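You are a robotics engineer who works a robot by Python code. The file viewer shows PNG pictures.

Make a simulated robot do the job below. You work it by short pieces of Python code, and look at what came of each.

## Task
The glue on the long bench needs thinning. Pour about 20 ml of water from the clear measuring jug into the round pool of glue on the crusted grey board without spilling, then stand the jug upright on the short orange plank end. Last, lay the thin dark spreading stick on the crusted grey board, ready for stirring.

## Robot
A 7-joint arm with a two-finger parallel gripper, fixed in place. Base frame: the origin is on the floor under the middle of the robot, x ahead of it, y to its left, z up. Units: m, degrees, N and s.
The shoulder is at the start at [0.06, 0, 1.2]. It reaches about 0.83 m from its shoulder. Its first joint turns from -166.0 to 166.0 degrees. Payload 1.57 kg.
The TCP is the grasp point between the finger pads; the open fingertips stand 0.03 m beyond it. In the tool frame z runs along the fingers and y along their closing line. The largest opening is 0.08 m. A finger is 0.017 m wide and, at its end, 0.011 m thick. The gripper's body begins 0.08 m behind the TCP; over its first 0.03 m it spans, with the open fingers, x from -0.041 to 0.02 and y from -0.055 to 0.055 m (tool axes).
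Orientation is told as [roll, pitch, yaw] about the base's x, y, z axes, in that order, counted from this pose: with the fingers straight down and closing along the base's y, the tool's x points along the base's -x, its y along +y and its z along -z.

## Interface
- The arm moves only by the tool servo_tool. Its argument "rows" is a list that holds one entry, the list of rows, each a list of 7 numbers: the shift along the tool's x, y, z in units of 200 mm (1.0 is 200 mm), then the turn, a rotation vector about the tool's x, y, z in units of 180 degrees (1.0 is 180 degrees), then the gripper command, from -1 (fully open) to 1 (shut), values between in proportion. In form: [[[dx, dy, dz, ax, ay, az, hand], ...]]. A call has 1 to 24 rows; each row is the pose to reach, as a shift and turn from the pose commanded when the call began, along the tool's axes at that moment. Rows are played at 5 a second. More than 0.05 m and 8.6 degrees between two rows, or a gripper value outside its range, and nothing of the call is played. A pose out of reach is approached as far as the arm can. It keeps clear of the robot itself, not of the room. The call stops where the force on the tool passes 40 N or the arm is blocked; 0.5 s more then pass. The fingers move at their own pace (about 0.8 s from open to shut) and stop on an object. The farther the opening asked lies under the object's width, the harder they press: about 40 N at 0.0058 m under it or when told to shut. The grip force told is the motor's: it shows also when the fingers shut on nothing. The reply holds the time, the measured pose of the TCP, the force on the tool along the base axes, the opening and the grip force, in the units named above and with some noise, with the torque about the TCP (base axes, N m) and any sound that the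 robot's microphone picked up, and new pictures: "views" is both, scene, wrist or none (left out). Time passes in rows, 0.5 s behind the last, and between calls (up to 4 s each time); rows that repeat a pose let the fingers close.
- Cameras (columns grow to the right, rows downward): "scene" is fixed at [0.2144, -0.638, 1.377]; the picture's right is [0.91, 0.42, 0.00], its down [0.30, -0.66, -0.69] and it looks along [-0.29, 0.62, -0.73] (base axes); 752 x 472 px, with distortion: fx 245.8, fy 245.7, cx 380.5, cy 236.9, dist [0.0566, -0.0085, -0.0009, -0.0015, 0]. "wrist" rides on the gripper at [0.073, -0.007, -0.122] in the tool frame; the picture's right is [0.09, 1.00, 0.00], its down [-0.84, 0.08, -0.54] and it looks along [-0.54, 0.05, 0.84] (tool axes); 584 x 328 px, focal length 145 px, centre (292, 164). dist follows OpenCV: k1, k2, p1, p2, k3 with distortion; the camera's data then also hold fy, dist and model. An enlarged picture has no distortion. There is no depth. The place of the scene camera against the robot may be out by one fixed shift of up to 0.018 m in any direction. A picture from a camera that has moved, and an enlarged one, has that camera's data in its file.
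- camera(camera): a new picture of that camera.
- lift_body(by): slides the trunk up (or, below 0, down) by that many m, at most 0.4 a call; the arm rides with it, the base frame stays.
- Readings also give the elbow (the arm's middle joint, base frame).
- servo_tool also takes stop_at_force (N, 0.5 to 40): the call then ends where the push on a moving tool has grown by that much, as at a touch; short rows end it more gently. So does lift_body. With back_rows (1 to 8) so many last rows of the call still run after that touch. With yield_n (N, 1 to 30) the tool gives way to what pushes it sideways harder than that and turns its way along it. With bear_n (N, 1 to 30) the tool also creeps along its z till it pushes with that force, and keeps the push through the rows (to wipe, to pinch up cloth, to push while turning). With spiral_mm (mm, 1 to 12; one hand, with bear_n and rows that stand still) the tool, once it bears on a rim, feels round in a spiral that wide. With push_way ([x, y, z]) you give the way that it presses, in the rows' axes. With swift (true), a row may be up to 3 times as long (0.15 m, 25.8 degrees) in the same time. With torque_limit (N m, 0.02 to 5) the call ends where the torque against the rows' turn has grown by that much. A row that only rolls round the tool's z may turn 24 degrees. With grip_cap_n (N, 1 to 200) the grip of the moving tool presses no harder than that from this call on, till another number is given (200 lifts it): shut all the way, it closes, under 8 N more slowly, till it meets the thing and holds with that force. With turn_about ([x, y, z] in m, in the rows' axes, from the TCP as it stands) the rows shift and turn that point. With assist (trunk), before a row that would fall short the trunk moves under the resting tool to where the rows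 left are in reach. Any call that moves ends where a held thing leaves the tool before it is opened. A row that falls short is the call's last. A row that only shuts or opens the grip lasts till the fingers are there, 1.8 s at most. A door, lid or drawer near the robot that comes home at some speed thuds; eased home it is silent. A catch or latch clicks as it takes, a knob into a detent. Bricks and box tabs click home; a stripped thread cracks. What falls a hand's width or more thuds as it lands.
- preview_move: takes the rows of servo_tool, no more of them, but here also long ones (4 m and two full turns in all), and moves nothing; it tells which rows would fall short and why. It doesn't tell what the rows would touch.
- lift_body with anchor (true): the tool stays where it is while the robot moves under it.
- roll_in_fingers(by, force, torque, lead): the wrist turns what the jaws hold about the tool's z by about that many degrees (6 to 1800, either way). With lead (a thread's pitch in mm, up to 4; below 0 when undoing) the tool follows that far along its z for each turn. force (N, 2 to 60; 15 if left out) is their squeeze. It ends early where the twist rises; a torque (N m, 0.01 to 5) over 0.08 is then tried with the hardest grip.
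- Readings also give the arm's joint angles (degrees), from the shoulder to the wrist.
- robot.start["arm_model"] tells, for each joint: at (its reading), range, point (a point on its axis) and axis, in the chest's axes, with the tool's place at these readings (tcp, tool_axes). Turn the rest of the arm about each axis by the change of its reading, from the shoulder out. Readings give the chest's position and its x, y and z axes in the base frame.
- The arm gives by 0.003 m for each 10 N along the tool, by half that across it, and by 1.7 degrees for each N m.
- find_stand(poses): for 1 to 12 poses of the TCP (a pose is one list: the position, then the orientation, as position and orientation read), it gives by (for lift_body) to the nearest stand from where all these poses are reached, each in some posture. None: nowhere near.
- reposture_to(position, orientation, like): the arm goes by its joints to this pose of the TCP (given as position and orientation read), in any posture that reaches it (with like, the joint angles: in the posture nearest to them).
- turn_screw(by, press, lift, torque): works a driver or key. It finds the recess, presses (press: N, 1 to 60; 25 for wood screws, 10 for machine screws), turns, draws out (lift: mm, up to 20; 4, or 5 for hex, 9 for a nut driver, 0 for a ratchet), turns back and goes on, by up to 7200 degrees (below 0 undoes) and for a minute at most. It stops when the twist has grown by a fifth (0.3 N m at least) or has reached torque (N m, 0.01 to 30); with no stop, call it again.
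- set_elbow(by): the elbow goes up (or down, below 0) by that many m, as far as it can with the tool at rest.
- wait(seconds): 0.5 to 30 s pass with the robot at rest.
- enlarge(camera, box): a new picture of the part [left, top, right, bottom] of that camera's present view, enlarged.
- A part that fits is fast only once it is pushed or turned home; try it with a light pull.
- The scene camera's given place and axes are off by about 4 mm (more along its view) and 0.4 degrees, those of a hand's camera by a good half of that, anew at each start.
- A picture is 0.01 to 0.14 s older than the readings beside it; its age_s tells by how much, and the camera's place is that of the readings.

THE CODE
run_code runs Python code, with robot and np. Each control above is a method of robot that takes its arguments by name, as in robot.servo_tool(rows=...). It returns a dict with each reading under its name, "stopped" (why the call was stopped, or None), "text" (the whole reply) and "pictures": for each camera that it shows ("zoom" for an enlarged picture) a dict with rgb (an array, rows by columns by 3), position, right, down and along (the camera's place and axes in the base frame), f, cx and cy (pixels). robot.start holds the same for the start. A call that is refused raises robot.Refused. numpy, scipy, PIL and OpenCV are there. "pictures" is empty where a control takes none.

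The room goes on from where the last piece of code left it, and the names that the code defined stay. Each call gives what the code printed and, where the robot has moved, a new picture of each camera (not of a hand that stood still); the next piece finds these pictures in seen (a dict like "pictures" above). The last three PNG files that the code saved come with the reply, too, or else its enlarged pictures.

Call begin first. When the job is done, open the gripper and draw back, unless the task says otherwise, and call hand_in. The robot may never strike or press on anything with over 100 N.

Request:
begin()

```text
The code runs in /workdir/runs/start0.
clock: 0.0
position: [0.4424, -0.2264, 1.0803]
orientation: [0.0, 0.0, -0.1]
ft_force: [0.7, -0.8, -0.8]
wrist_torque: [0.04, -0.04, 0.02]
finger_gap: 0.0799
gripper_force: 0.1
joint angles: [-12.0, 83.8, 65.1, 93.5, -84.8, -115.2, -78.9]
elbow: [0.359, 0.0361, 1.1796]
trunk travel left (down, up): [-0.575, 0.415]
chest position: [0.0003, 0.0, 1.2002]
chest axes: [[1.0, -0.0002, 0.0], [0.0002, 1.0, 0.0], [0.0, 0.0, 1.0]]
at 0 s; pictures: scene, wrist
```

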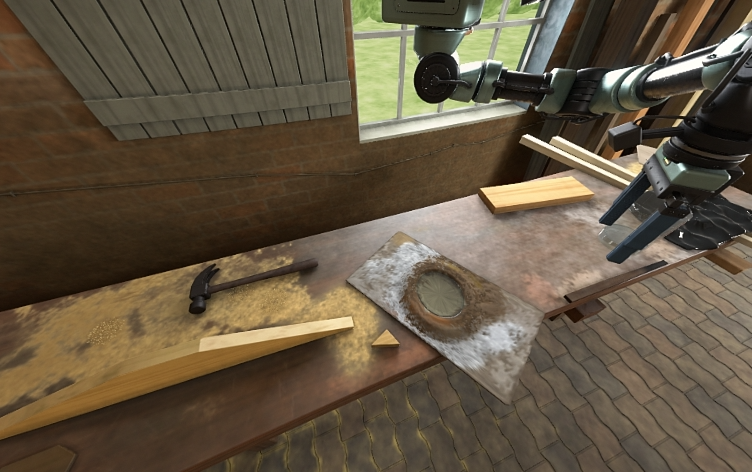

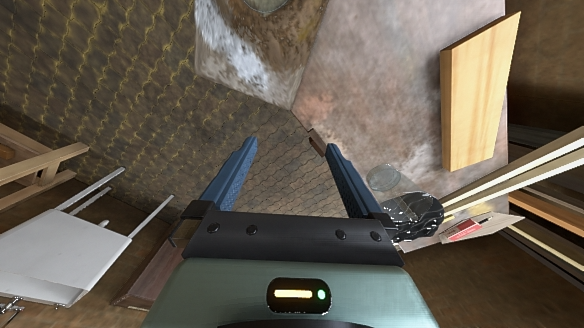

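```python
s=robot.start
for k,v in s.items():
    if k!='pictures': print(k,v)
for k,p in s['pictures'].items():
    print(k,{a:b for a,b in p.items() if a!='rgb'})
from PIL import Image
r=robot.enlarge(camera='scene',box=[540,150,752,320])
print({a:b for a,b in r['pictures']['zoom'].items() if a!='rgb'}, r['pictures']['zoom']['rgb'].shape)
r=robot.enlarge(camera='scene',box=[330,210,570,410])
r=robot.enlarge(camera='wrist',box=[290,110,470,260])
```

```text
stopped None
text clock: 0.0
position: [0.4424, -0.2264, 1.0803]
orientation: [0.0, 0.0, -0.1]
ft_force: [0.7, -0.8, -0.8]
wrist_torque: [0.04, -0.04, 0.02]
finger_gap: 0.0799
gripper_force: 0.1
joint angles: [-12.0, 83.8, 65.1, 93.5, -84.8, -115.2, -78.9]
elbow: [0.359, 0.0361, 1.1796]
trunk travel left (down, up): [-0.575, 0.415]
chest position: [0.0003, 0.0, 1.2002]
chest axes: [[1.0, -0.0002, 0.0], [0.0002, 1.0, 0.0], [0.0, 0.0, 1.0]]
clock 0.0
position [0.4424, -0.2264, 1.0803]
orientation [0.0, 0.0, -0.1]
ft_force [0.7, -0.8, -0.8]
wrist_torque [0.04, -0.04, 0.02]
finger_gap 0.0799
gripper_force 0.1
joint angles [-12.0, 83.8, 65.1, 93.5, -84.8, -115.2, -78.9]
elbow [0.359, 0.0361, 1.1796]
trunk travel left (down, up) [-0.575, 0.415]
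chest position [0.0003, 0.0, 1.2002]
chest axes [[1.0, -0.0002, 0.0], [0.0002, 1.0, 0.0], [0.0, 0.0, 1.0]]
arm_model {'at': [-12.02, 83.82, 65.06, 93.5, -84.79, -115.17, -78.9], 'range': [[-164.0, 164.0], [-66.0, 124.0], [-147.0, 147.0], [2.0, 147.0], [-164.0, 164.0], [-115.0, 115.0], [-172.0, 172.0]], 'point': [[0.06, 0.0, 0.09], [0.06, 0.0, 0.0], [0.1475, 0.0186, -0.0097], [0.3588, 0.0356, -0.0196], [0.4052, -0.0451, 0.0187], [0.4406, -0.2263, 0.1054], [0.4406, -0.2263, 0.0354]], 'axis': [[0.0, 0.0, -1.0], [0.2083, -0.9781, 0.0], [0.9724, 0.2071, -0.1077], [-0.0077, -0.4327, -0.9015], [0.1735, -0.8884, 0.4249], [-0.9814, -0.1918, -0.0002], [0.0002, 0.0003, -1.0]], 'slides': [False, False, False, False, False, False, False], 'tcp': [0.4406, -0.2262, -0.1196], 'tool_axes': [[-1.0, 0.0007, -0.0002], [0.0007, 1.0, 0.0003], [0.0002, 0.0003, -1.0]]}
scene {'position': array([ 0.2144, -0.638 ,  1.377 ]), 'right': array([0.9082, 0.4186, 0.    ]), 'down': array([ 0.3042, -0.6601, -0.6868]), 'along': array([-0.2875,  0.6238, -0.7268]), 'f': 245.8, 'cx': 380.5, 'cy': 236.9, 'fy': 245.7, 'dist': array([ 0.0566, -0.0085, -0.0009, -0.0015,  0.    ]), 'model': 'radial', 'age_s': 0.033}
wrist {'position': array([ 0.3664, -0.233 ,  1.2026]), 'right': array([-9.360e-02,  9.956e-01,  9.000e-04]), 'down': array([0.8367, 0.0781, 0.5421]), 'along': array([ 0.5396,  0.0515, -0.8404]), 'f': 144.7, 'cx': 292.0, 'cy': 164.0, 'age_s': 0.022}
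{'position': array([ 0.2144, -0.638 ,  1.377 ]), 'right': array([0.9082, 0.4186, 0.    ]), 'down': array([ 0.3042, -0.6601, -0.6868]), 'along': array([-0.2875,  0.6238, -0.7268]), 'f': 698.6, 'cx': -276.7, 'cy': 240.5, 'age_s': 0.033} (472, 752, 3)
at 0 s; pictures: 002_zoom.png, 003_zoom.png, 004_zoom.png
```

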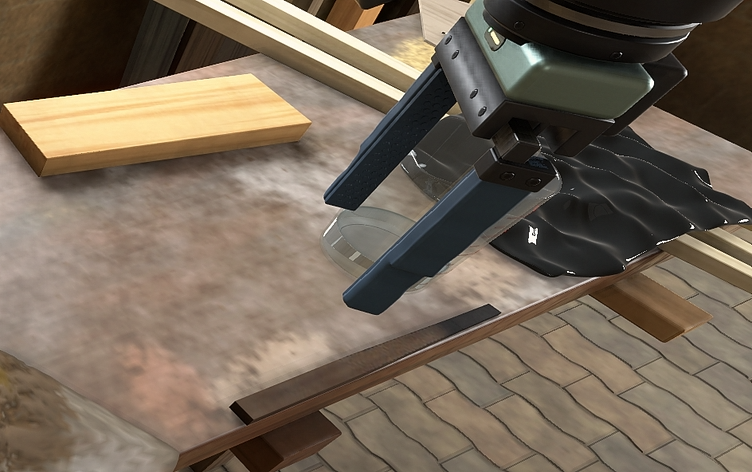

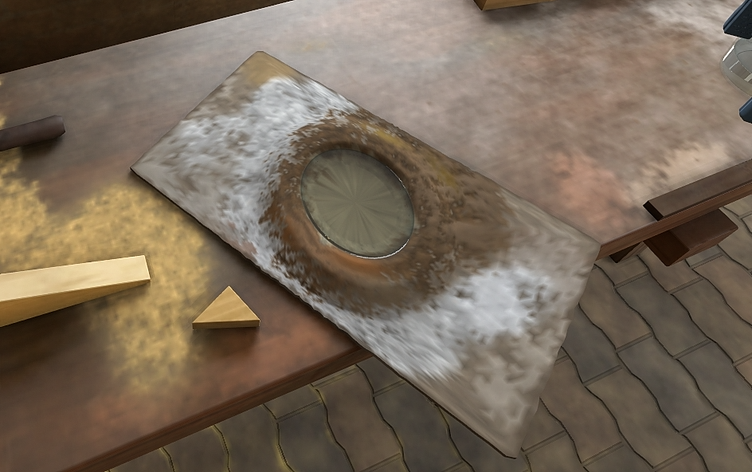

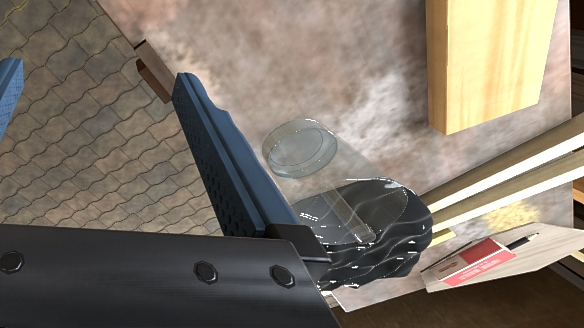

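```python
import cv2
from scipy.spatial.transform import Rotation as Rot
from PIL import Image, ImageDraw
def ray(p,u,v):
    if 'dist' in p and p.get('dist') is not None:
        K=np.array([[p['f'],0,p['cx']],[0,p.get('fy',p['f']),p['cy']],[0,0,1.]])
        x,y=cv2.undistortPoints(np.array([[[u,v]]],float),K,np.array(p['dist'],float))[0,0]
    else:
        x=(u-p['cx'])/p['f']; y=(v-p['cy'])/p['f']
    d=x*np.array(p['right'])+y*np.array(p['down'])+np.array(p['along'])
    return np.array(p['position'],float), d/np.linalg.norm(d)
def onz(p,u,v,z):
    o,d=ray(p,u,v); return o+d*(z-o[2])/d[2]
def tri(*obs):
    A=np.zeros((3,3));b=np.zeros(3);R=[]
    for p,u,v in obs:
        o,d=ray(p,u,v);M=np.eye(3)-np.outer(d,d);A+=M;b+=M@o;R.append((o,M))
    X=np.linalg.solve(A,b)
    return X,[round(float(np.linalg.norm(M@(X-o))),4) for o,M in R]
def proj(p,X):
    X=np.atleast_2d(X)-np.array(p['position'])
    c=np.stack([X@p['right'],X@p['down'],X@p['along']],1)
    if 'dist' in p and p.get('dist') is not None:
        K=np.array([[p['f'],0,p['cx']],[0,p.get('fy',p['f']),p['cy']],[0,0,1.]])
        return cv2.projectPoints(c,np.zeros(3),np.zeros(3),K,np.array(p['dist'],float))[0][:,0]
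    return np.stack([p['cx']+p['f']*c[:,0]/c[:,2],p['cy']+p['f']*c[:,1]/c[:,2]],1)
np.set_printoptions(precision=4,suppress=True)
S0=robot.start['pictures']['scene'];W0=robot.start['pictures']['wrist']
print('plank',tri((S0,479,188),(W0,520,11)),tri((S0,572,176),(W0,494,156)),tri((S0,595,195),(W0,451,172)),tri((S0,494,208),(W0,451,49)))
print('board corner',tri((S0,546,313),(W0,290,109)),tri((S0,510,403),(W0,195,76)))
print('jug',tri((S0,614,235),(W0,383,178)))
print('stick',tri((S0,565,296),(W0,312,130)))
```

```text
plank (array([0.2328, 0.1686, 0.8468]), [0.0118, 0.0118]) (array([0.4706, 0.2032, 0.943 ]), [0.0064, 0.0064]) (array([0.5318, 0.1627, 0.9241]), [0.0007, 0.0007]) (array([0.2955, 0.0745, 0.8521]), [0.0096, 0.0096])
board corner (array([ 0.4468, -0.2306,  0.8328]), [0.0016, 0.0016]) (array([ 0.3943, -0.4475,  0.8224]), [0.0026, 0.0026])
jug (array([0.5713, 0.0214, 0.9083]), [0.0041, 0.0041])
stick (array([ 0.4881, -0.1685,  0.8392]), [0.0022, 0.0022])
at 0 s; pictures: none, as the robot has not moved
```

```python
R0=np.diag([-1.,1,-1])
def RM(rpy): return Rot.from_euler('xyz',rpy,degrees=True).as_matrix()@R0
def RPY(R): return Rot.from_matrix(R@R0.T).as_euler('xyz',degrees=True)
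st={'p':np.array(robot.start['position']),'R':RM(robot.start['orientation']),'g':-1.0}
last=robot.start
def show(r):
    print('t',r['clock'],'pos',r['position'],'ori',r['orientation'],'F',r['ft_force'],'T',r['wrist_torque'],'gap',r['finger_gap'],'gf',r['gripper_force'],'stopped',r['stopped'])
    print('   q',r['joint angles'],'elbow',r['elbow'], 'chest',r['chest position'])
    for l in r['text'].split('\n'):
        if not any(l.startswith(k) for k in ['clock','position','orientation','ft_force','wrist_torque','finger_gap','gripper_force','joint angles','elbow','trunk travel','chest']): print('   >>',l)
def mkrow(p,R,g):
    d=st['R'].T@(np.array(p)-st['p'])/0.2
    a=Rot.from_matrix(st['R'].T@R).as_rotvec()/np.pi
    return [float(x) for x in (*d,*a,g)]
def sync(r):
    st['p']=np.array(r['position']);st['R']=RM(r['orientation'])
def play(poses,views='none',quiet=False,**kw):
    global last
    rows=[mkrow(*q) for q in poses]
    if views!='none': kw['views']=views
    r=robot.servo_tool(rows=[rows],**kw); last=r
    st['g']=poses[-1][2]
    if r['stopped']: sync(r)
    else:
        st['p']=np.array(poses[-1][0],float);st['R']=poses[-1][1]
    if not quiet or r['stopped']: show(r)
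    return r
def interp(p,R,g=None,step=0.025,astep=6,smooth=True):
    if g is None: g=st['g']
    p=np.array(p,float)
    rv=Rot.from_matrix(R@st['R'].T).as_rotvec()
    n=max(1,int(np.ceil(max(np.linalg.norm(p-st['p'])/step,np.degrees(np.linalg.norm(rv))/astep)*(1.5 if smooth else 1))))
    out=[]
    for i in range(1,n+1):
        s=i/n
        if smooth: s=s*s*(3-2*s)
        out.append((st['p']+(p-st['p'])*s,Rot.from_rotvec(rv*s).as_matrix()@st['R'],g))
    return out
def move(p=None,R=None,g=None,step=0.03,astep=7,views='none',smooth=True,**kw):
    if p is None: p=st['p']
    if R is None: R=st['R']
    elif np.shape(R)==(3,): R=RM(R)
    P=interp(p,R,g,step,astep,smooth)
    while P:
        c,P=P[:24],P[24:]
        r=play(c,views=views if not P else 'none',quiet=bool(P),**kw)
        if r['stopped']: break
    return r
def preview(poses):
    r=robot.preview_move(rows=[[mkrow(*q) for q in poses]]); print(r['text']); return r
pics={}
def snap(name,cam='wrist'):
    pics[name]=robot.camera(camera=cam)['pictures'][cam]; return pics[name]
def zoom(name,cam,box):
    pics[name]=robot.enlarge(camera=cam,box=[int(b) for b in box])['pictures']['zoom']; return pics[name]
r=move([0.44,-0.12,1.16],[0,0,0])
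snap('w1');snap('s1','scene')
```

```text
t 1.9 pos [0.4363, -0.1209, 1.1591] ori [0.0, 0.0, -0.1] F [0.4, -1.0, 0.3] T [0.0, 0.01, 0.03] gap 0.0799 gf 0.1 stopped None
   q [-35.4, 108.4, 72.6, 98.7, -111.5, -103.4, -68.6] elbow [0.3072, 0.1387, 1.3025] chest [0.0002, 0.0, 1.2005]
   >> joints allow a turn about the tool's z of: [240.0, -40.0]
at 2 s; pictures: scene, wrist
```

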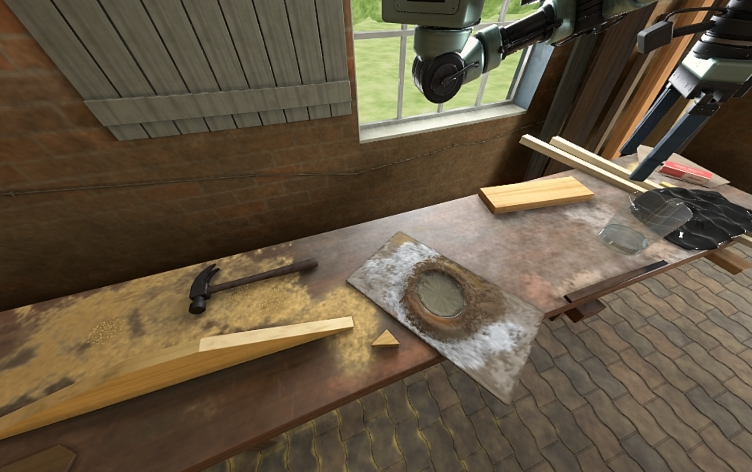

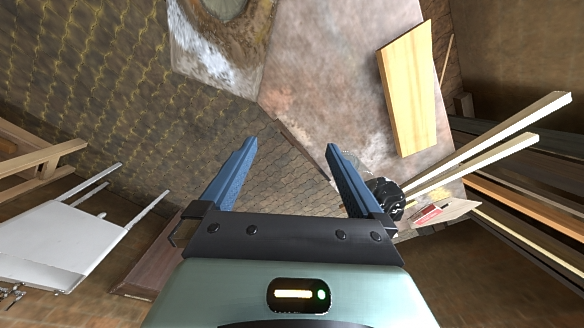

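```python
zoom('sj1','scene',[590,175,710,270])
r=move([0.46,0.03,1.13],[0,0,0])
snap('w2')
zoom('wj2','wrist',[200,90,380,230])
```

```text
t 4.0 pos [0.4589, 0.0304, 1.1296] ori [0.0, 0.0, -0.1] F [0.0, 0.0, -0.4] T [0.02, 0.02, 0.0] gap 0.0799 gf 0.0 stopped None
   q [-57.1, 104.3, 74.2, 100.9, -107.5, -102.3, -47.7] elbow [0.2418, 0.2243, 1.2818] chest [0.0002, 0.0, 1.2002]
   >> joints allow a turn about the tool's z of: [220.0, -70.0]
at 4 s; pictures: scene, wrist, 009_zoom.png, 012_zoom.png
```

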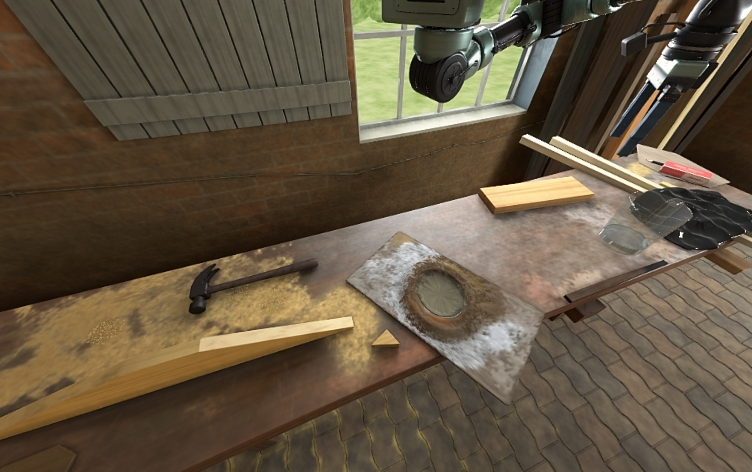

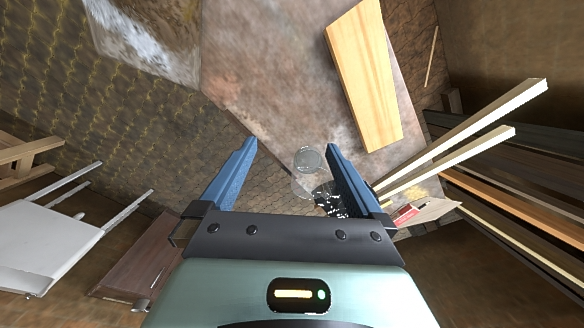

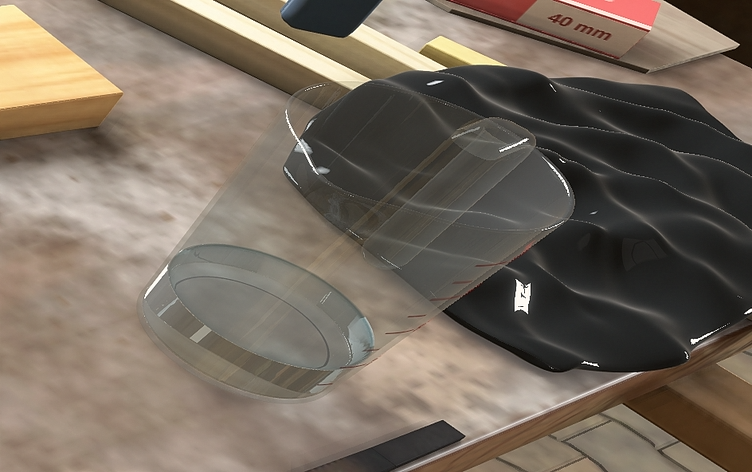

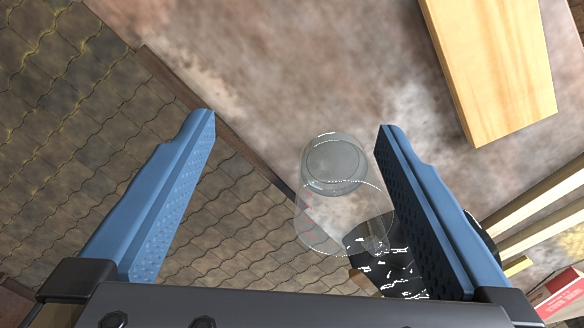

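```python
W1=pics['w1'];W2=pics['w2']
print('plank',tri((W0,520,11),(W1,431,19)),tri((W0,494,156),(W1,436,144),(W2,403,139)),tri((W0,451,172),(W1,402,158),(W2,367,152)),tri((W0,451,49),(W1,382,48),(W2,329,27)))
print('board',tri((W0,290,109),(W1,255,101),(W2,198,89)),tri((W0,195,76),(W1,172,69)))
print('jug water',tri((pics['wj2'],334,163),(pics['sj1'],268,305)))
r=move([0.60,0.03,1.13],[0,0,0])
snap('w3')
```

```text
plank (array([0.2329, 0.1866, 0.8173]), [0.0008, 0.0008]) (array([0.5271, 0.3838, 0.8302]), [0.005, 0.0011, 0.0043]) (array([0.5849, 0.2863, 0.8376]), [0.0006, 0.0024, 0.0018]) (array([0.2955, 0.0981, 0.8141]), [0.0011, 0.001, 0.0004])
board (array([ 0.4508, -0.2301,  0.807 ]), [0.0002, 0.0008, 0.0006]) (array([ 0.3947, -0.4608,  0.7984]), [0.0041, 0.0041])
jug water (array([0.6251, 0.0957, 0.8551]), [0.0059, 0.0059])
t 5.9 pos [0.598, 0.0331, 1.1314] ori [0.0, 0.1, -0.1] F [0.0, -0.3, 0.3] T [0.01, 0.01, 0.02] gap 0.0799 gf 0.1 stopped None
   q [-31.5, 104.3, 82.4, 54.2, -97.5, -104.4, -24.6] elbow [0.3206, 0.121, 1.2768] chest [0.0003, 0.0001, 1.1998]
   >> joints allow a turn about the tool's z of: [190.0, -150.0]
at 6 s; pictures: scene, wrist
```

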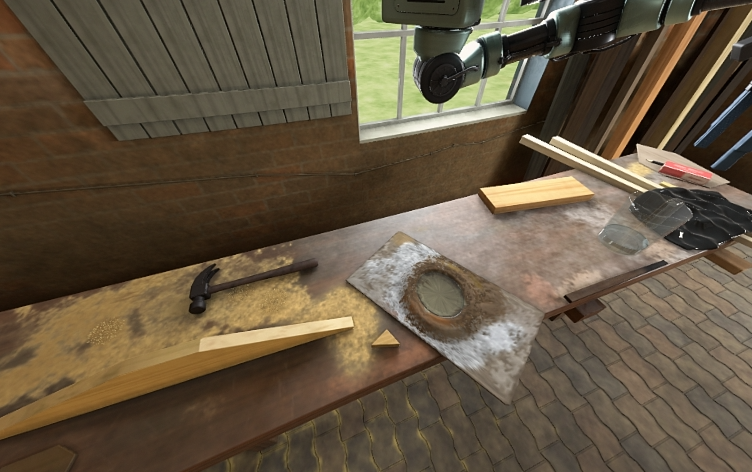

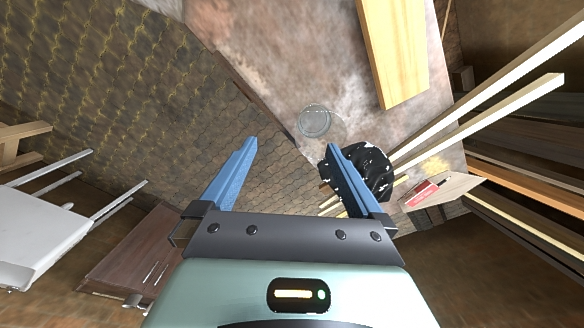

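```python
zoom('wj3','wrist',[280,85,380,175])
print(tri((pics['w3'],314,120),(W2,308,159),(S0,623,237)))
r=move([0.70,0.10,1.12],[0,0,0])
snap('w4')
```

```text
(array([0.6283, 0.0979, 0.8489]), [0.0053, 0.0072, 0.003])
t 7.3 pos [0.6413, 0.0618, 1.1265] ori [0.0, 0.0, -0.1] F [-0.2, -0.3, -0.1] T [0.02, -0.01, 0.01] gap 0.0799 gf 0.2 stopped None
   q [-11.9, 104.6, 88.9, 11.3, -91.8, -104.5, 0.3] elbow [0.3499, 0.028, 1.2756] chest [-0.0001, -0.0006, 1.1985]
   >> out of reach, approached as far as the arm can: row 4 (row 4: the arm is stretched; short by 0.021 m and 0.0 degrees)
   >> joints allow a turn about the tool's z of: [170.0, -170.0]
at 7 s; pictures: scene, wrist, 017_zoom.png
```

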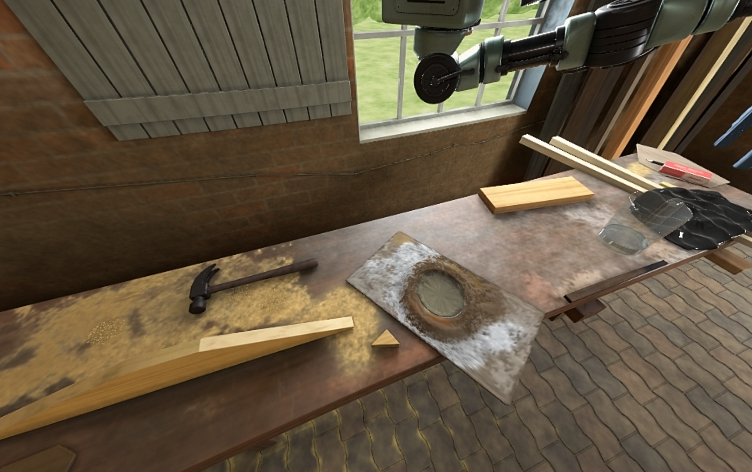

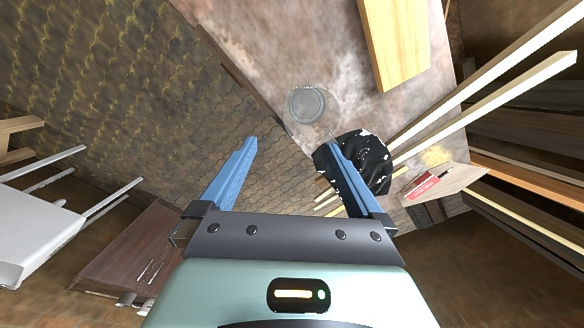

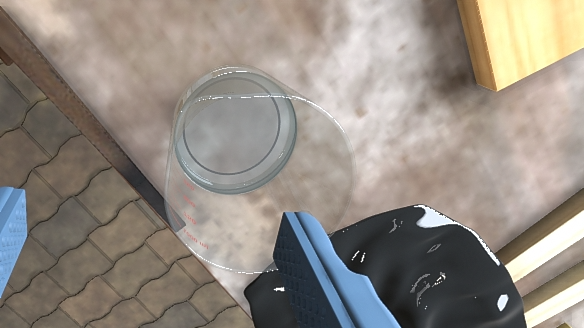

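```python
sync(last)
_oldplay=play
def play(poses,views='none',quiet=False,**kw):
    global last
    rows=[mkrow(*q) for q in poses]
    if views!='none': kw['views']=views
    r=robot.servo_tool(rows=[rows],**kw); last=r
    st['g']=poses[-1][2]
    short='out of reach' in r['text'] or 'short by' in r['text']
    if short and not r['stopped']: r['stopped']='short'
    if r['stopped']: sync(r)
    else:
        st['p']=np.array(poses[-1][0],float);st['R']=poses[-1][1]
    if not quiet or r['stopped']: show(r)
    return r
zoom('wj4','wrist',[262,75,362,160])
r=move([0.62,0.09,1.07],[0,0,0])
snap('w5')
zoom('wj5','wrist',[240,70,380,180])
```

```text
t 8.6 pos [0.6207, 0.0904, 1.0698] ori [0.0, -0.1, 0.0] F [-0.1, -0.9, -0.4] T [0.0, 0.0, 0.01] gap 0.0799 gf 0.0 stopped None
   q [-32.7, 98.6, 86.1, 46.5, -93.6, -98.7, -14.3] elbow [0.3229, 0.1347, 1.2474] chest [-0.0005, -0.0, 1.2003]
   >> joints allow a turn about the tool's z of: [180.0, -160.0]
at 9 s; pictures: scene, wrist, 021_zoom.png, 024_zoom.png
```

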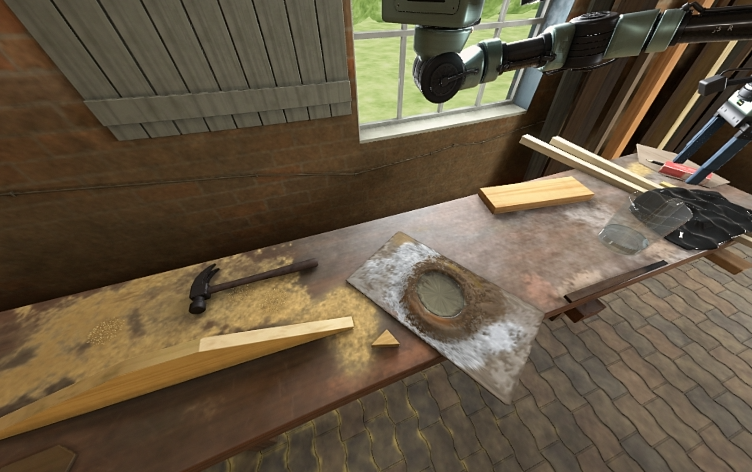

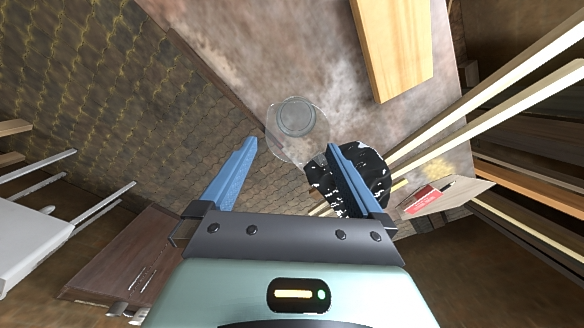

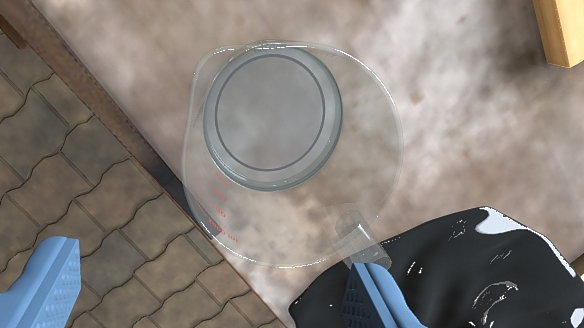

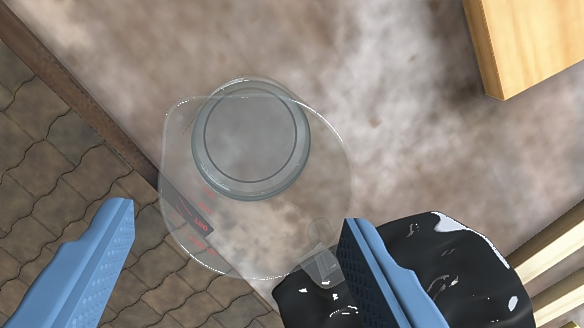

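```python
def save(name,fn,scale=2,box=None,enh=False,marks=None,grid=True):
    im=pics[name]['rgb'] if isinstance(name,str) else name['rgb']
    im=np.array(im).astype(np.uint8)
    if enh:
        lab=cv2.cvtColor(im,cv2.COLOR_RGB2LAB); lab[...,0]=cv2.createCLAHE(3.0,(4,4)).apply(lab[...,0]); im=cv2.cvtColor(lab,cv2.COLOR_LAB2RGB)
    if box is None: box=(0,0,im.shape[1],im.shape[0])
    I=Image.fromarray(im).crop(box); I=I.resize((int(I.width*scale),int(I.height*scale)),Image.BICUBIC)
    D=ImageDraw.Draw(I)
    if grid:
        stp=50 if scale<3 else 20
        for x in range((box[0]//stp+1)*stp,box[2],stp):
            D.line([((x-box[0]+.5)*scale,0),((x-box[0]+.5)*scale,8)],fill='yellow');D.text(((x-box[0])*scale+3,8),str(x),fill='yellow')
        for y in range((box[1]//stp+1)*stp,box[3],stp):
            D.line([(0,(y-box[1]+.5)*scale),(8,(y-box[1]+.5)*scale)],fill='yellow');D.text((10,(y-box[1])*scale-4),str(y),fill='yellow')
    for pts,col in (marks or []):
        for u,v in pts:
            x=(u-box[0]+.5)*scale;y=(v-box[1]+.5)*scale
            D.ellipse([x-1,y-1,x+1,y+1],fill=col)
    I.save(fn)
save('wj4','a.png',3,(150,20,450,300),True)
save('wj5','b.png',3,(130,55,430,320),True)
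save('sj1','c.png',2,(110,50,620,430),True)
```

```text
at 9 s; pictures: a.png, b.png, c.png
```

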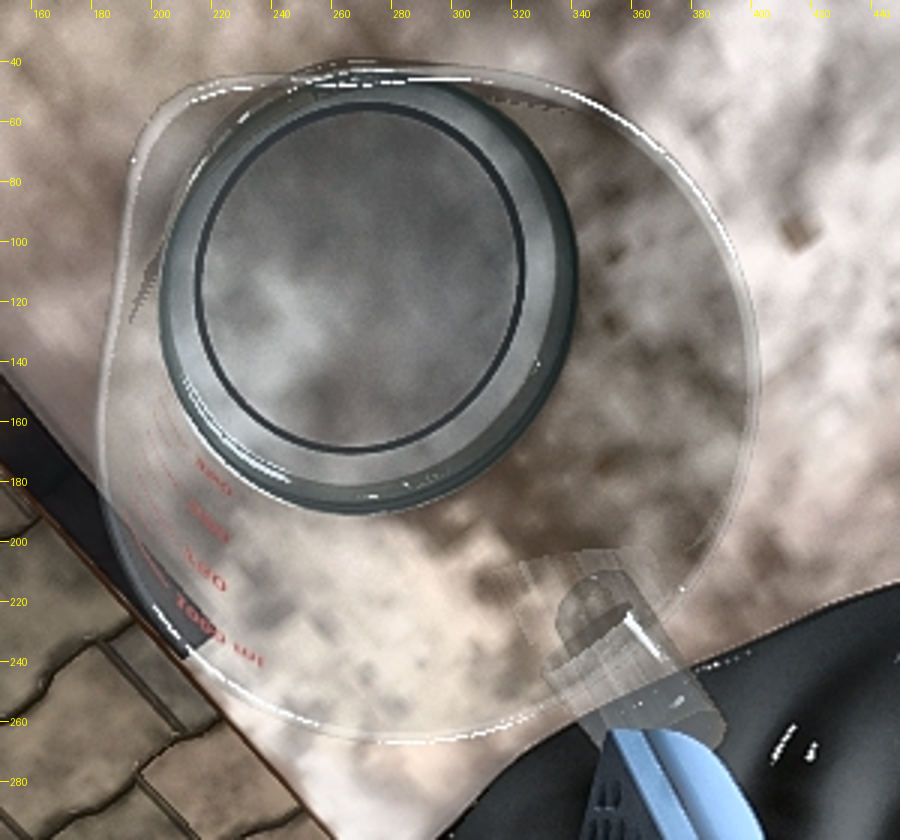

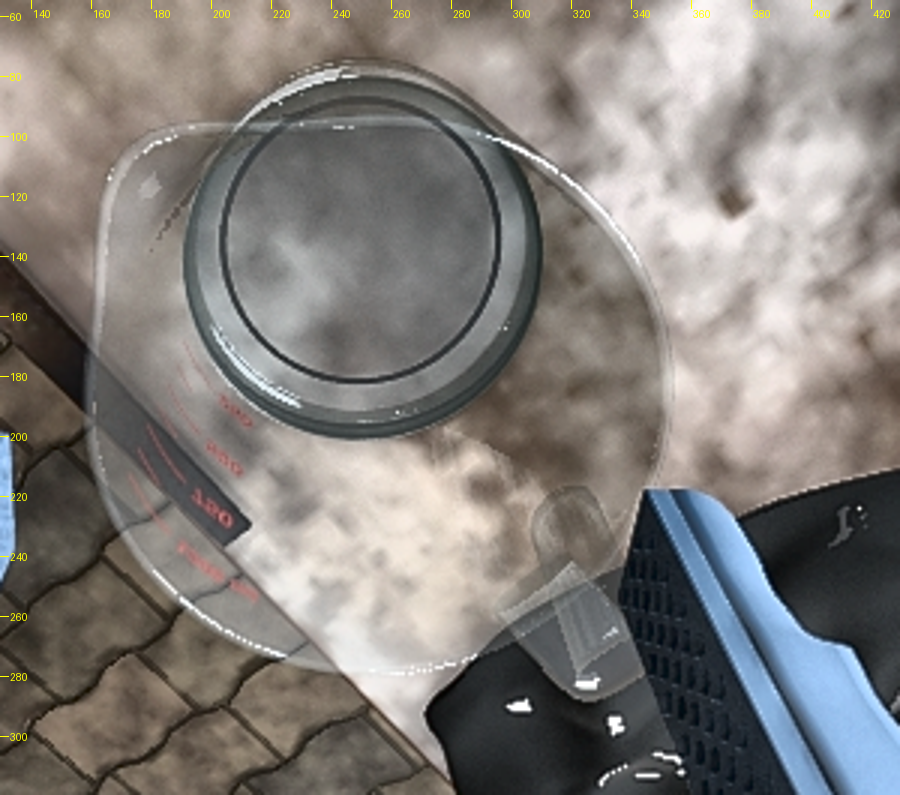

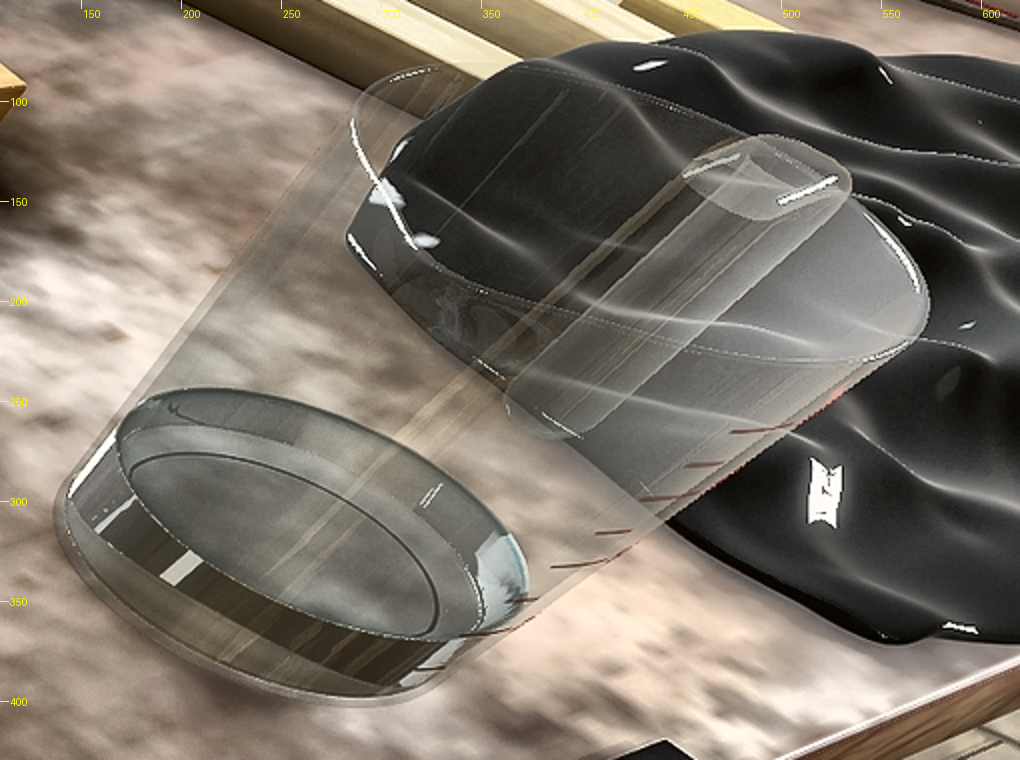

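```python
from scipy.optimize import least_squares
def cv(pts,box,s): return [(box[0]+x/s-.5,box[1]+y/s-.5) for x,y in pts]
A=lambda pts:[('wj4',*q) for q in cv(pts,(150,20),3)]
B=lambda pts:[('wj5',*q) for q in cv(pts,(130,55),3)]
C=lambda pts:[('sj1',*q) for q in cv(pts,(110,50),2)]
def fitc(obs,x0):
    def f(x): return [np.linalg.norm(onz(pics[n],u,v,x[2])[:2]-x[:2])-x[3] for n,u,v in obs]
    r=least_squares(f,x0); return r.x,np.abs(r.fun).max()
def circ(x,n=90): 
    t=np.linspace(0,2*np.pi,n,endpoint=False);return np.stack([x[0]+x[3]*np.cos(t),x[1]+x[3]*np.sin(t),x[2]+0*t],1)
ring=A([(370,105),(521,265),(350,451),(198,290)])+B([(360,100),(498,235),(360,381),(222,240)])
wat=A([(578,270),(355,514),(160,310)])+B([(541,250),(360,438),(184,265)])
rim=A([(760,370),(400,745),(98,440),(700,185),(560,88),(155,610),(250,700),(690,590)])+B([(673,370),(390,676),(88,400),(600,200),(500,138),(185,607),(640,260)])
for n,o in [('ring',ring),('wat',wat),('rim',rim)]: print(n,fitc(o,[.65,.1,.85,.04]))
save('wj2','a.png',4,(270,110,420,280),True)
save('wj3','b.png',3,(140,50,390,300),True)
```

```text
ring (array([0.642 , 0.1009, 0.825 , 0.0384]), np.float64(0.0005555077195840905))
wat (array([0.6429, 0.1014, 0.8435, 0.0476]), np.float64(0.00018708219008498755))
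rim (array([0.6428, 0.1021, 0.9543, 0.0569]), np.float64(0.0007492549218676148))
at 9 s; pictures: a.png, b.png
```

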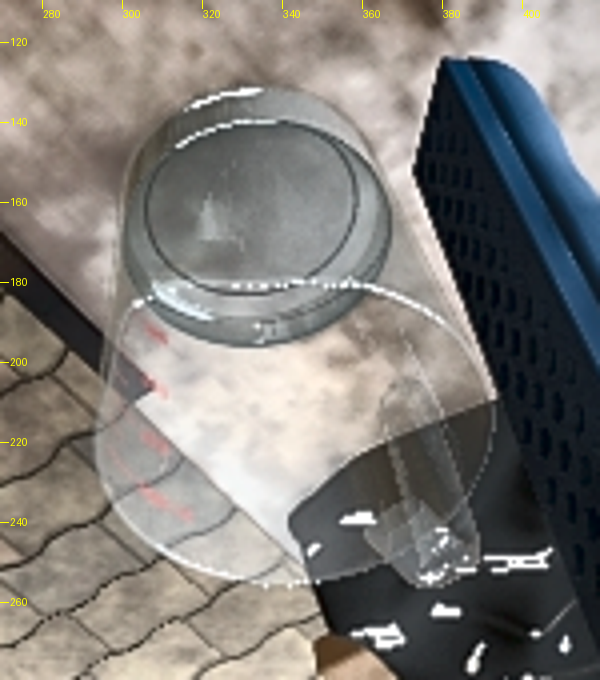

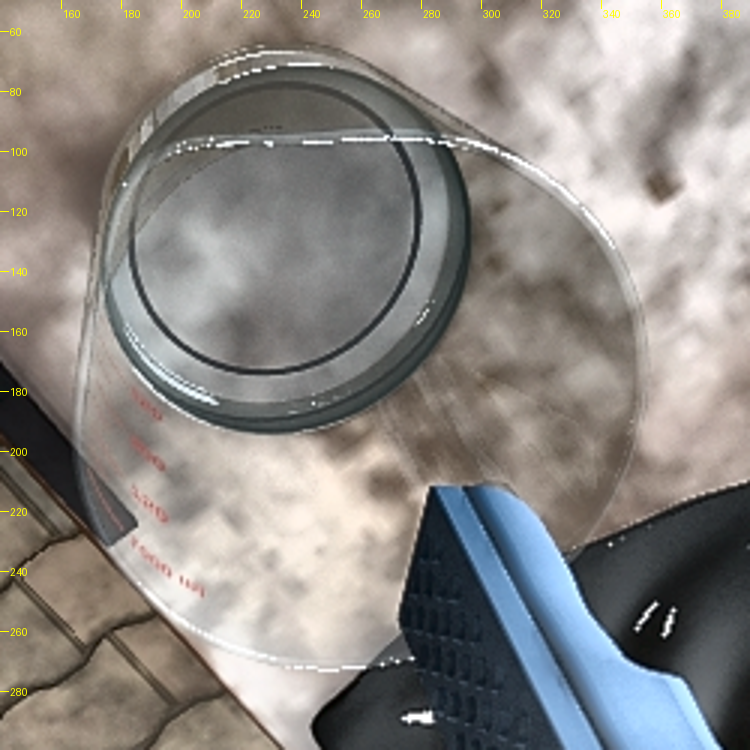

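```python
D_=lambda pts:[('wj2',*q) for q in cv(pts,(270,110),4)]
E_=lambda pts:[('wj3',*q) for q in cv(pts,(140,50),3)]
ring2=ring+D_([(146,205),(357,200),(250,293),(255,123)])+E_([(280,85),(418,220),(265,372),(132,235)])
wat2=wat+D_([(391,230),(255,347),(124,235)])+E_([(470,230),(270,433),(106,270)])
rim2=rim+D_([(496,425),(280,586),(96,440),(345,284),(440,320)])+E_([(649,380),(340,670),(76,460),(520,155),(200,640)])
for n,o in [('ring',ring2),('wat',wat2),('rim',rim2)]: print(n,fitc(o,[.65,.1,.85,.04]))
cr=fitc(ring2,[.65,.1,.85,.04])[0];cw=fitc(wat2,[.65,.1,.85,.04])[0];cm=fitc(rim2,[.65,.1,.85,.04])[0]
save('sj1','c.png',2,(110,50,620,430),True,marks=[(proj(pics['sj1'],circ(c)),col) for c,col in [(cr,'red'),(cw,'blue'),(cm,'lime')]])
for n,(u,v) in [('wj4',cv([(160,108)],(150,20),3)[0]),('wj5',cv([(130,148)],(130,55),3)[0])]:
    print('spout',onz(pics[n],u,v,cm[2]))
```

```text
ring (array([0.6454, 0.1021, 0.8079, 0.0398]), np.float64(0.002092286972554855))
wat (array([0.6466, 0.1029, 0.8272, 0.0494]), np.float64(0.0012651704594344101))
rim (array([0.6462, 0.1033, 0.9431, 0.0593]), np.float64(0.0019745550911709625))
spout [0.5965 0.0515 0.9431]
spout [0.5979 0.052  0.9431]
at 9 s; pictures: c.png
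```

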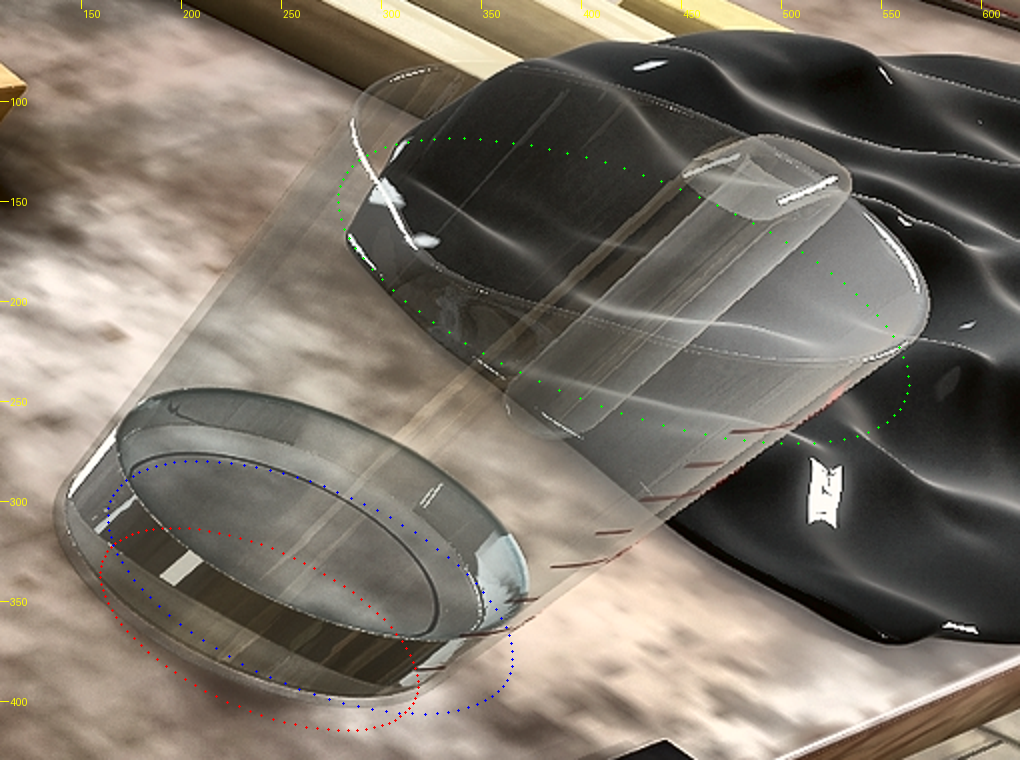

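```python
import time
for s_ in [2,5,10,10,30,30]:
    t0=time.time(); r=robot.wait(seconds=s_); print(s_,round(time.time()-t0,1),r['ft_force'],r['wrist_torque'],r['position'])
print(r['text'])
```

```text
2 1.4 [-0.6, 0.1, 0.0] [0.03, 0.03, -0.01] [0.6207, 0.0902, 1.0701]
5 3.1 [-0.3, -0.7, 0.2] [0.0, 0.0, 0.0] [0.6207, 0.0902, 1.0701]
10 6.1 [0.9, 0.3, -0.3] [0.01, -0.02, -0.01] [0.6206, 0.0902, 1.0701]
10 6.3 [0.0, -0.7, 0.9] [0.01, 0.02, -0.02] [0.6207, 0.0902, 1.0701]
30 18.6 [-0.6, -0.4, 0.5] [0.01, 0.02, 0.04] [0.6207, 0.0902, 1.0701]
30 19.8 [0.3, -0.3, 0.0] [0.02, 0.04, -0.04] [0.6207, 0.0902, 1.0701]
clock: 95.6
position: [0.6207, 0.0902, 1.0701]
orientation: [0.0, 0.0, -0.1]
ft_force: [0.3, -0.3, 0.0]
mean force: [0.0, -0.05, 0.02]
wrist_torque: [0.02, 0.04, -0.04]
finger_gap: 0.0799
gripper_force: 0.0
joint angles: [-32.6, 98.6, 86.1, 46.4, -93.6, -98.7, -14.3]
elbow: [0.3256, 0.1352, 1.2472]
trunk travel left (down, up): [-0.575, 0.415]
chest position: [-0.0005, -0.0, 1.2003]
chest axes: [[1.0, 0.0, 0.0], [0.0, 1.0, 0.0], [0.0, 0.0, 1.0]]
at 96 s; pictures: scene, wrist
```

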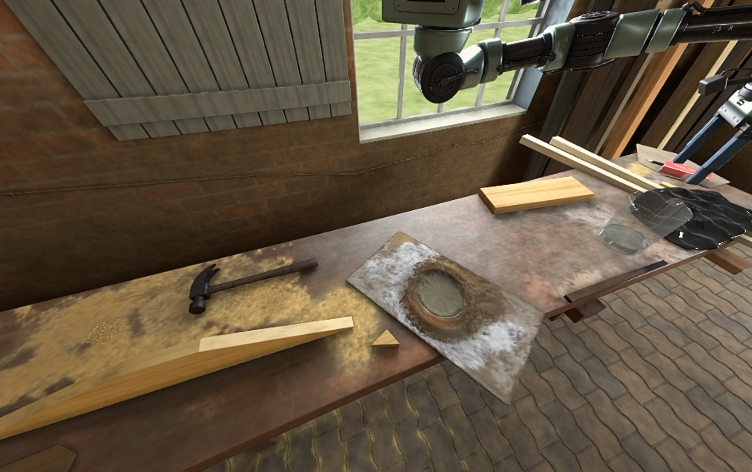

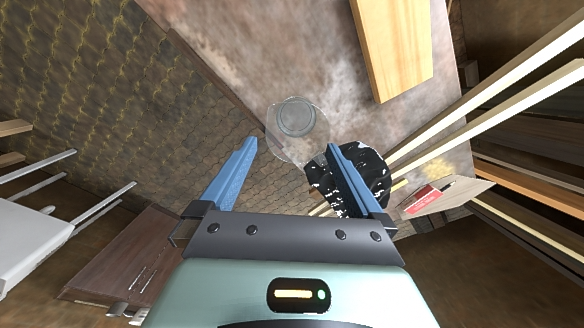

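```python
for s_ in [2,2,2,2,10,10,10,30,30,30]:
    r=robot.wait(seconds=s_); print(s_,r['mean force'])
```

```text
2 [-0.03, -0.06, -0.11]
2 [0.16, 0.08, -0.08]
2 [0.08, 0.13, 0.15]
2 [0.09, -0.05, 0.05]
10 [-0.01, 0.03, 0.06]
10 [-0.06, 0.04, -0.02]
10 [0.04, -0.02, 0.0]
30 [0.02, -0.01, -0.01]
30 [-0.01, 0.0, -0.01]
30 [0.04, 0.03, 0.0]
at 224 s; pictures: scene, wrist
```

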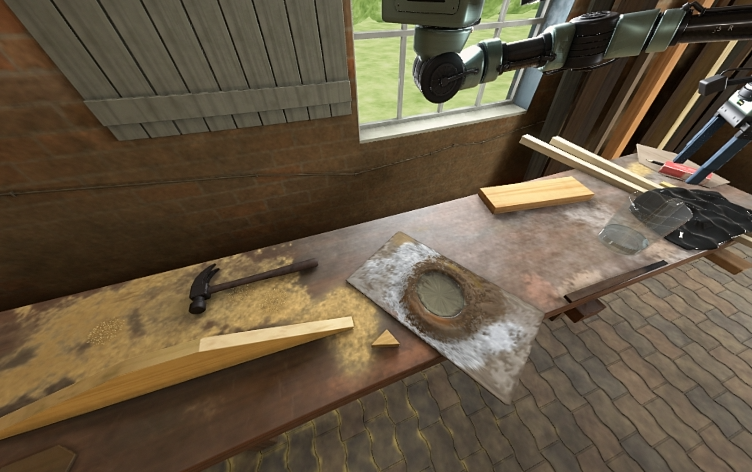

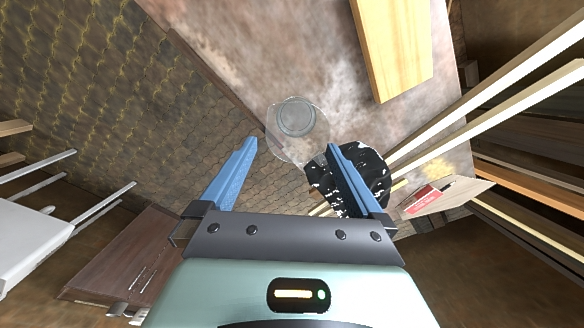

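```python
am=robot.start['arm_model']
AT=np.array(am['at']);PT=np.array(am['point']);AX=np.array(am['axis']);AX/=np.linalg.norm(AX,axis=1)[:,None];RG=np.array(am['range'])
def fk(q,cz=1.2,pts=False):
    R=np.eye(3);t=np.zeros(3);P=[]
    for i in range(7):
        P.append(R@PT[i]+t+[0,0,cz])
        Ri=Rot.from_rotvec(AX[i]*np.radians(q[i]-AT[i])).as_matrix()
        t=t+R@(PT[i]-Ri@PT[i]);R=R@Ri
    p=R@np.array(am['tcp'])+t+[0,0,cz];Rt=R@np.array(am['tool_axes']).T
    return (p,Rt,np.array(P)) if pts else (p,Rt)
print(fk(r['joint angles']),r['position'])
def ik(p,R,q0,cz=1.2,w=0.002):
    q0=np.clip(q0,RG[:,0]+.5,RG[:,1]-.5)
    def f(q):
        a,b=fk(q,cz); return np.r_[(a-p)*100,Rot.from_matrix(b@R.T).as_rotvec()*30,w*(q-q0)]
    s=least_squares(f,q0,bounds=(RG[:,0],RG[:,1])); return s.x,np.linalg.norm(s.fun[:6])
def settle(t=0.6):
    global last
    last=robot.wait(seconds=t); return last
# look from the robot's left, camera nearer the handle
r=move([0.60,0.17,1.06],[0,-10,-20]); settle()
snap('w6'); 
print(proj(pics['w6'],[[0.70,0.16,0.94],[0.645,0.103,0.82]]))
```

```text
(array([0.6205, 0.0899, 1.0693]), array([[-1.    ,  0.0011,  0.0006],
       [ 0.0011,  1.    , -0.0003],
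       [-0.0006, -0.0003, -1.    ]])) [0.6207, 0.0902, 1.0701]
t 225.0 pos [0.5993, 0.1692, 1.0595] ori [0.0, -10.0, -19.8] F [0.8, 0.3, -0.4] T [0.0, 0.03, 0.03] gap 0.0799 gf 0.1 stopped None
   q [-52.0, 95.2, 82.4, 63.8, -92.8, -89.2, 7.5] elbow [0.2662, 0.2166, 1.2327] chest [0.0001, -0.0003, 1.2014]
   >> joints allow a turn about the tool's z of: [160.0, -180.0]
[[301.6825 157.6937]
 [273.2971 114.331 ]]
at 226 s; pictures: scene, wrist
```

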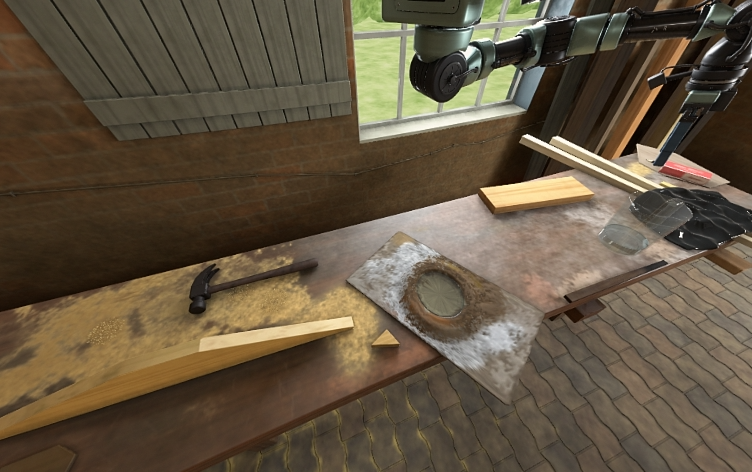

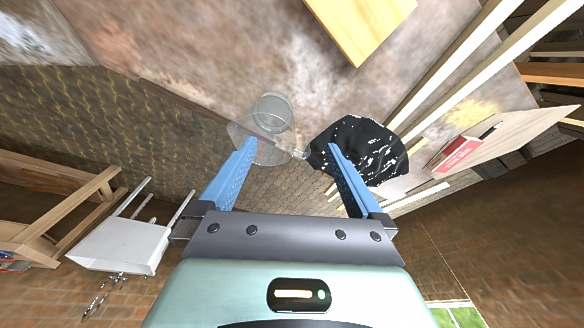

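```python
zoom('wj6','wrist',[215,85,335,175])
r=move([0.61,0.25,1.0],[0,-40,-45]); settle()
snap('w7'); 
uv=proj(pics['w7'],[[0.70,0.16,0.94],[0.645,0.103,0.82]]);print(uv)
zoom('wj7','wrist',[190,50,350,150])
```

```text
t 227.8 pos [0.609, 0.2508, 0.9998] ori [0.3, -40.4, -45.0] F [-0.1, -0.1, -0.2] T [-0.03, -0.01, 0.01] gap 0.0799 gf 0.1 stopped None
   q [-61.9, 76.7, 69.4, 50.2, -101.8, -76.6, 62.6] elbow [0.2216, 0.2493, 1.1474] chest [0.0001, -0.0003, 1.2058]
   >> joints allow a turn about the tool's z of: [110.0, -240.0]
[[289.1784 150.9559]
 [256.2983  97.1073]]
at 228 s; pictures: scene, wrist, 048_zoom.png, 052_zoom.png
```

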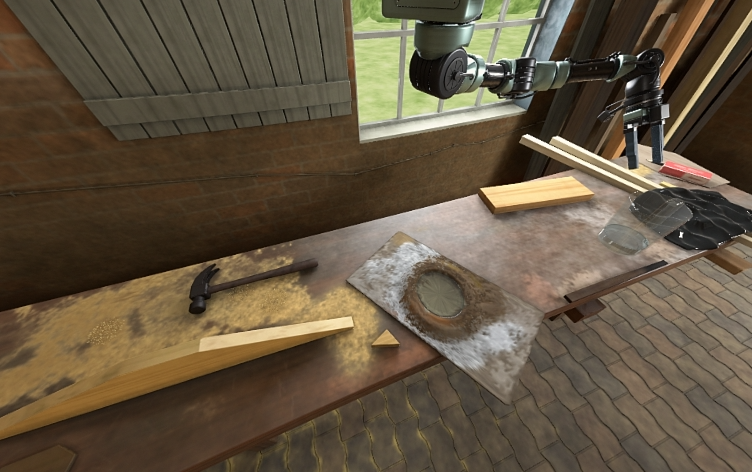

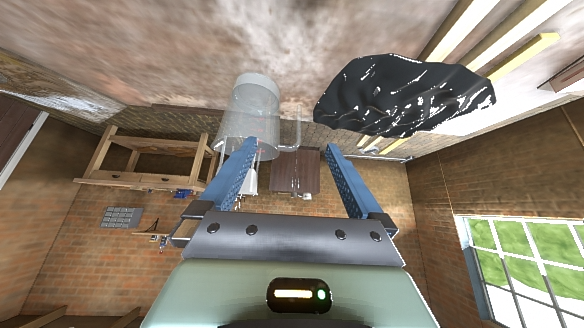

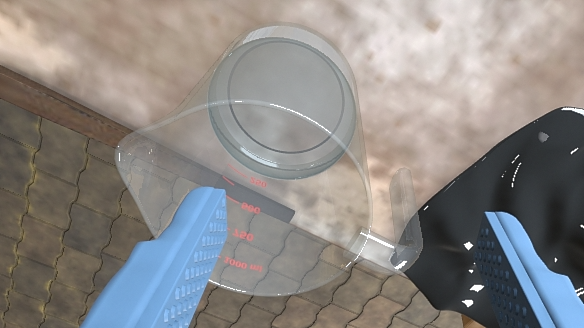

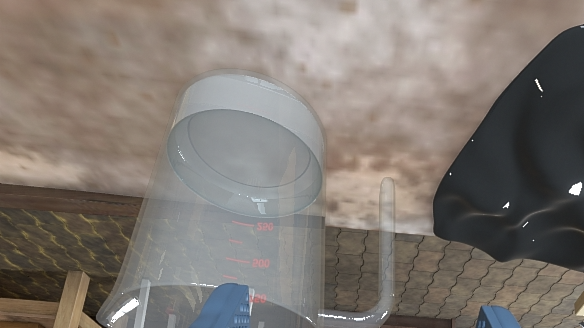

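```python
zoom('wj7b','wrist',[200,95,320,170])
save('wj7','a.png',3,(90,55,420,328),True)
save('wj7b','b.png',2,(0,0,584,328),True)
save('wj6','c.png',3,(105,10,435,305),True)
```

```text
at 228 s; pictures: a.png, b.png, c.png
```

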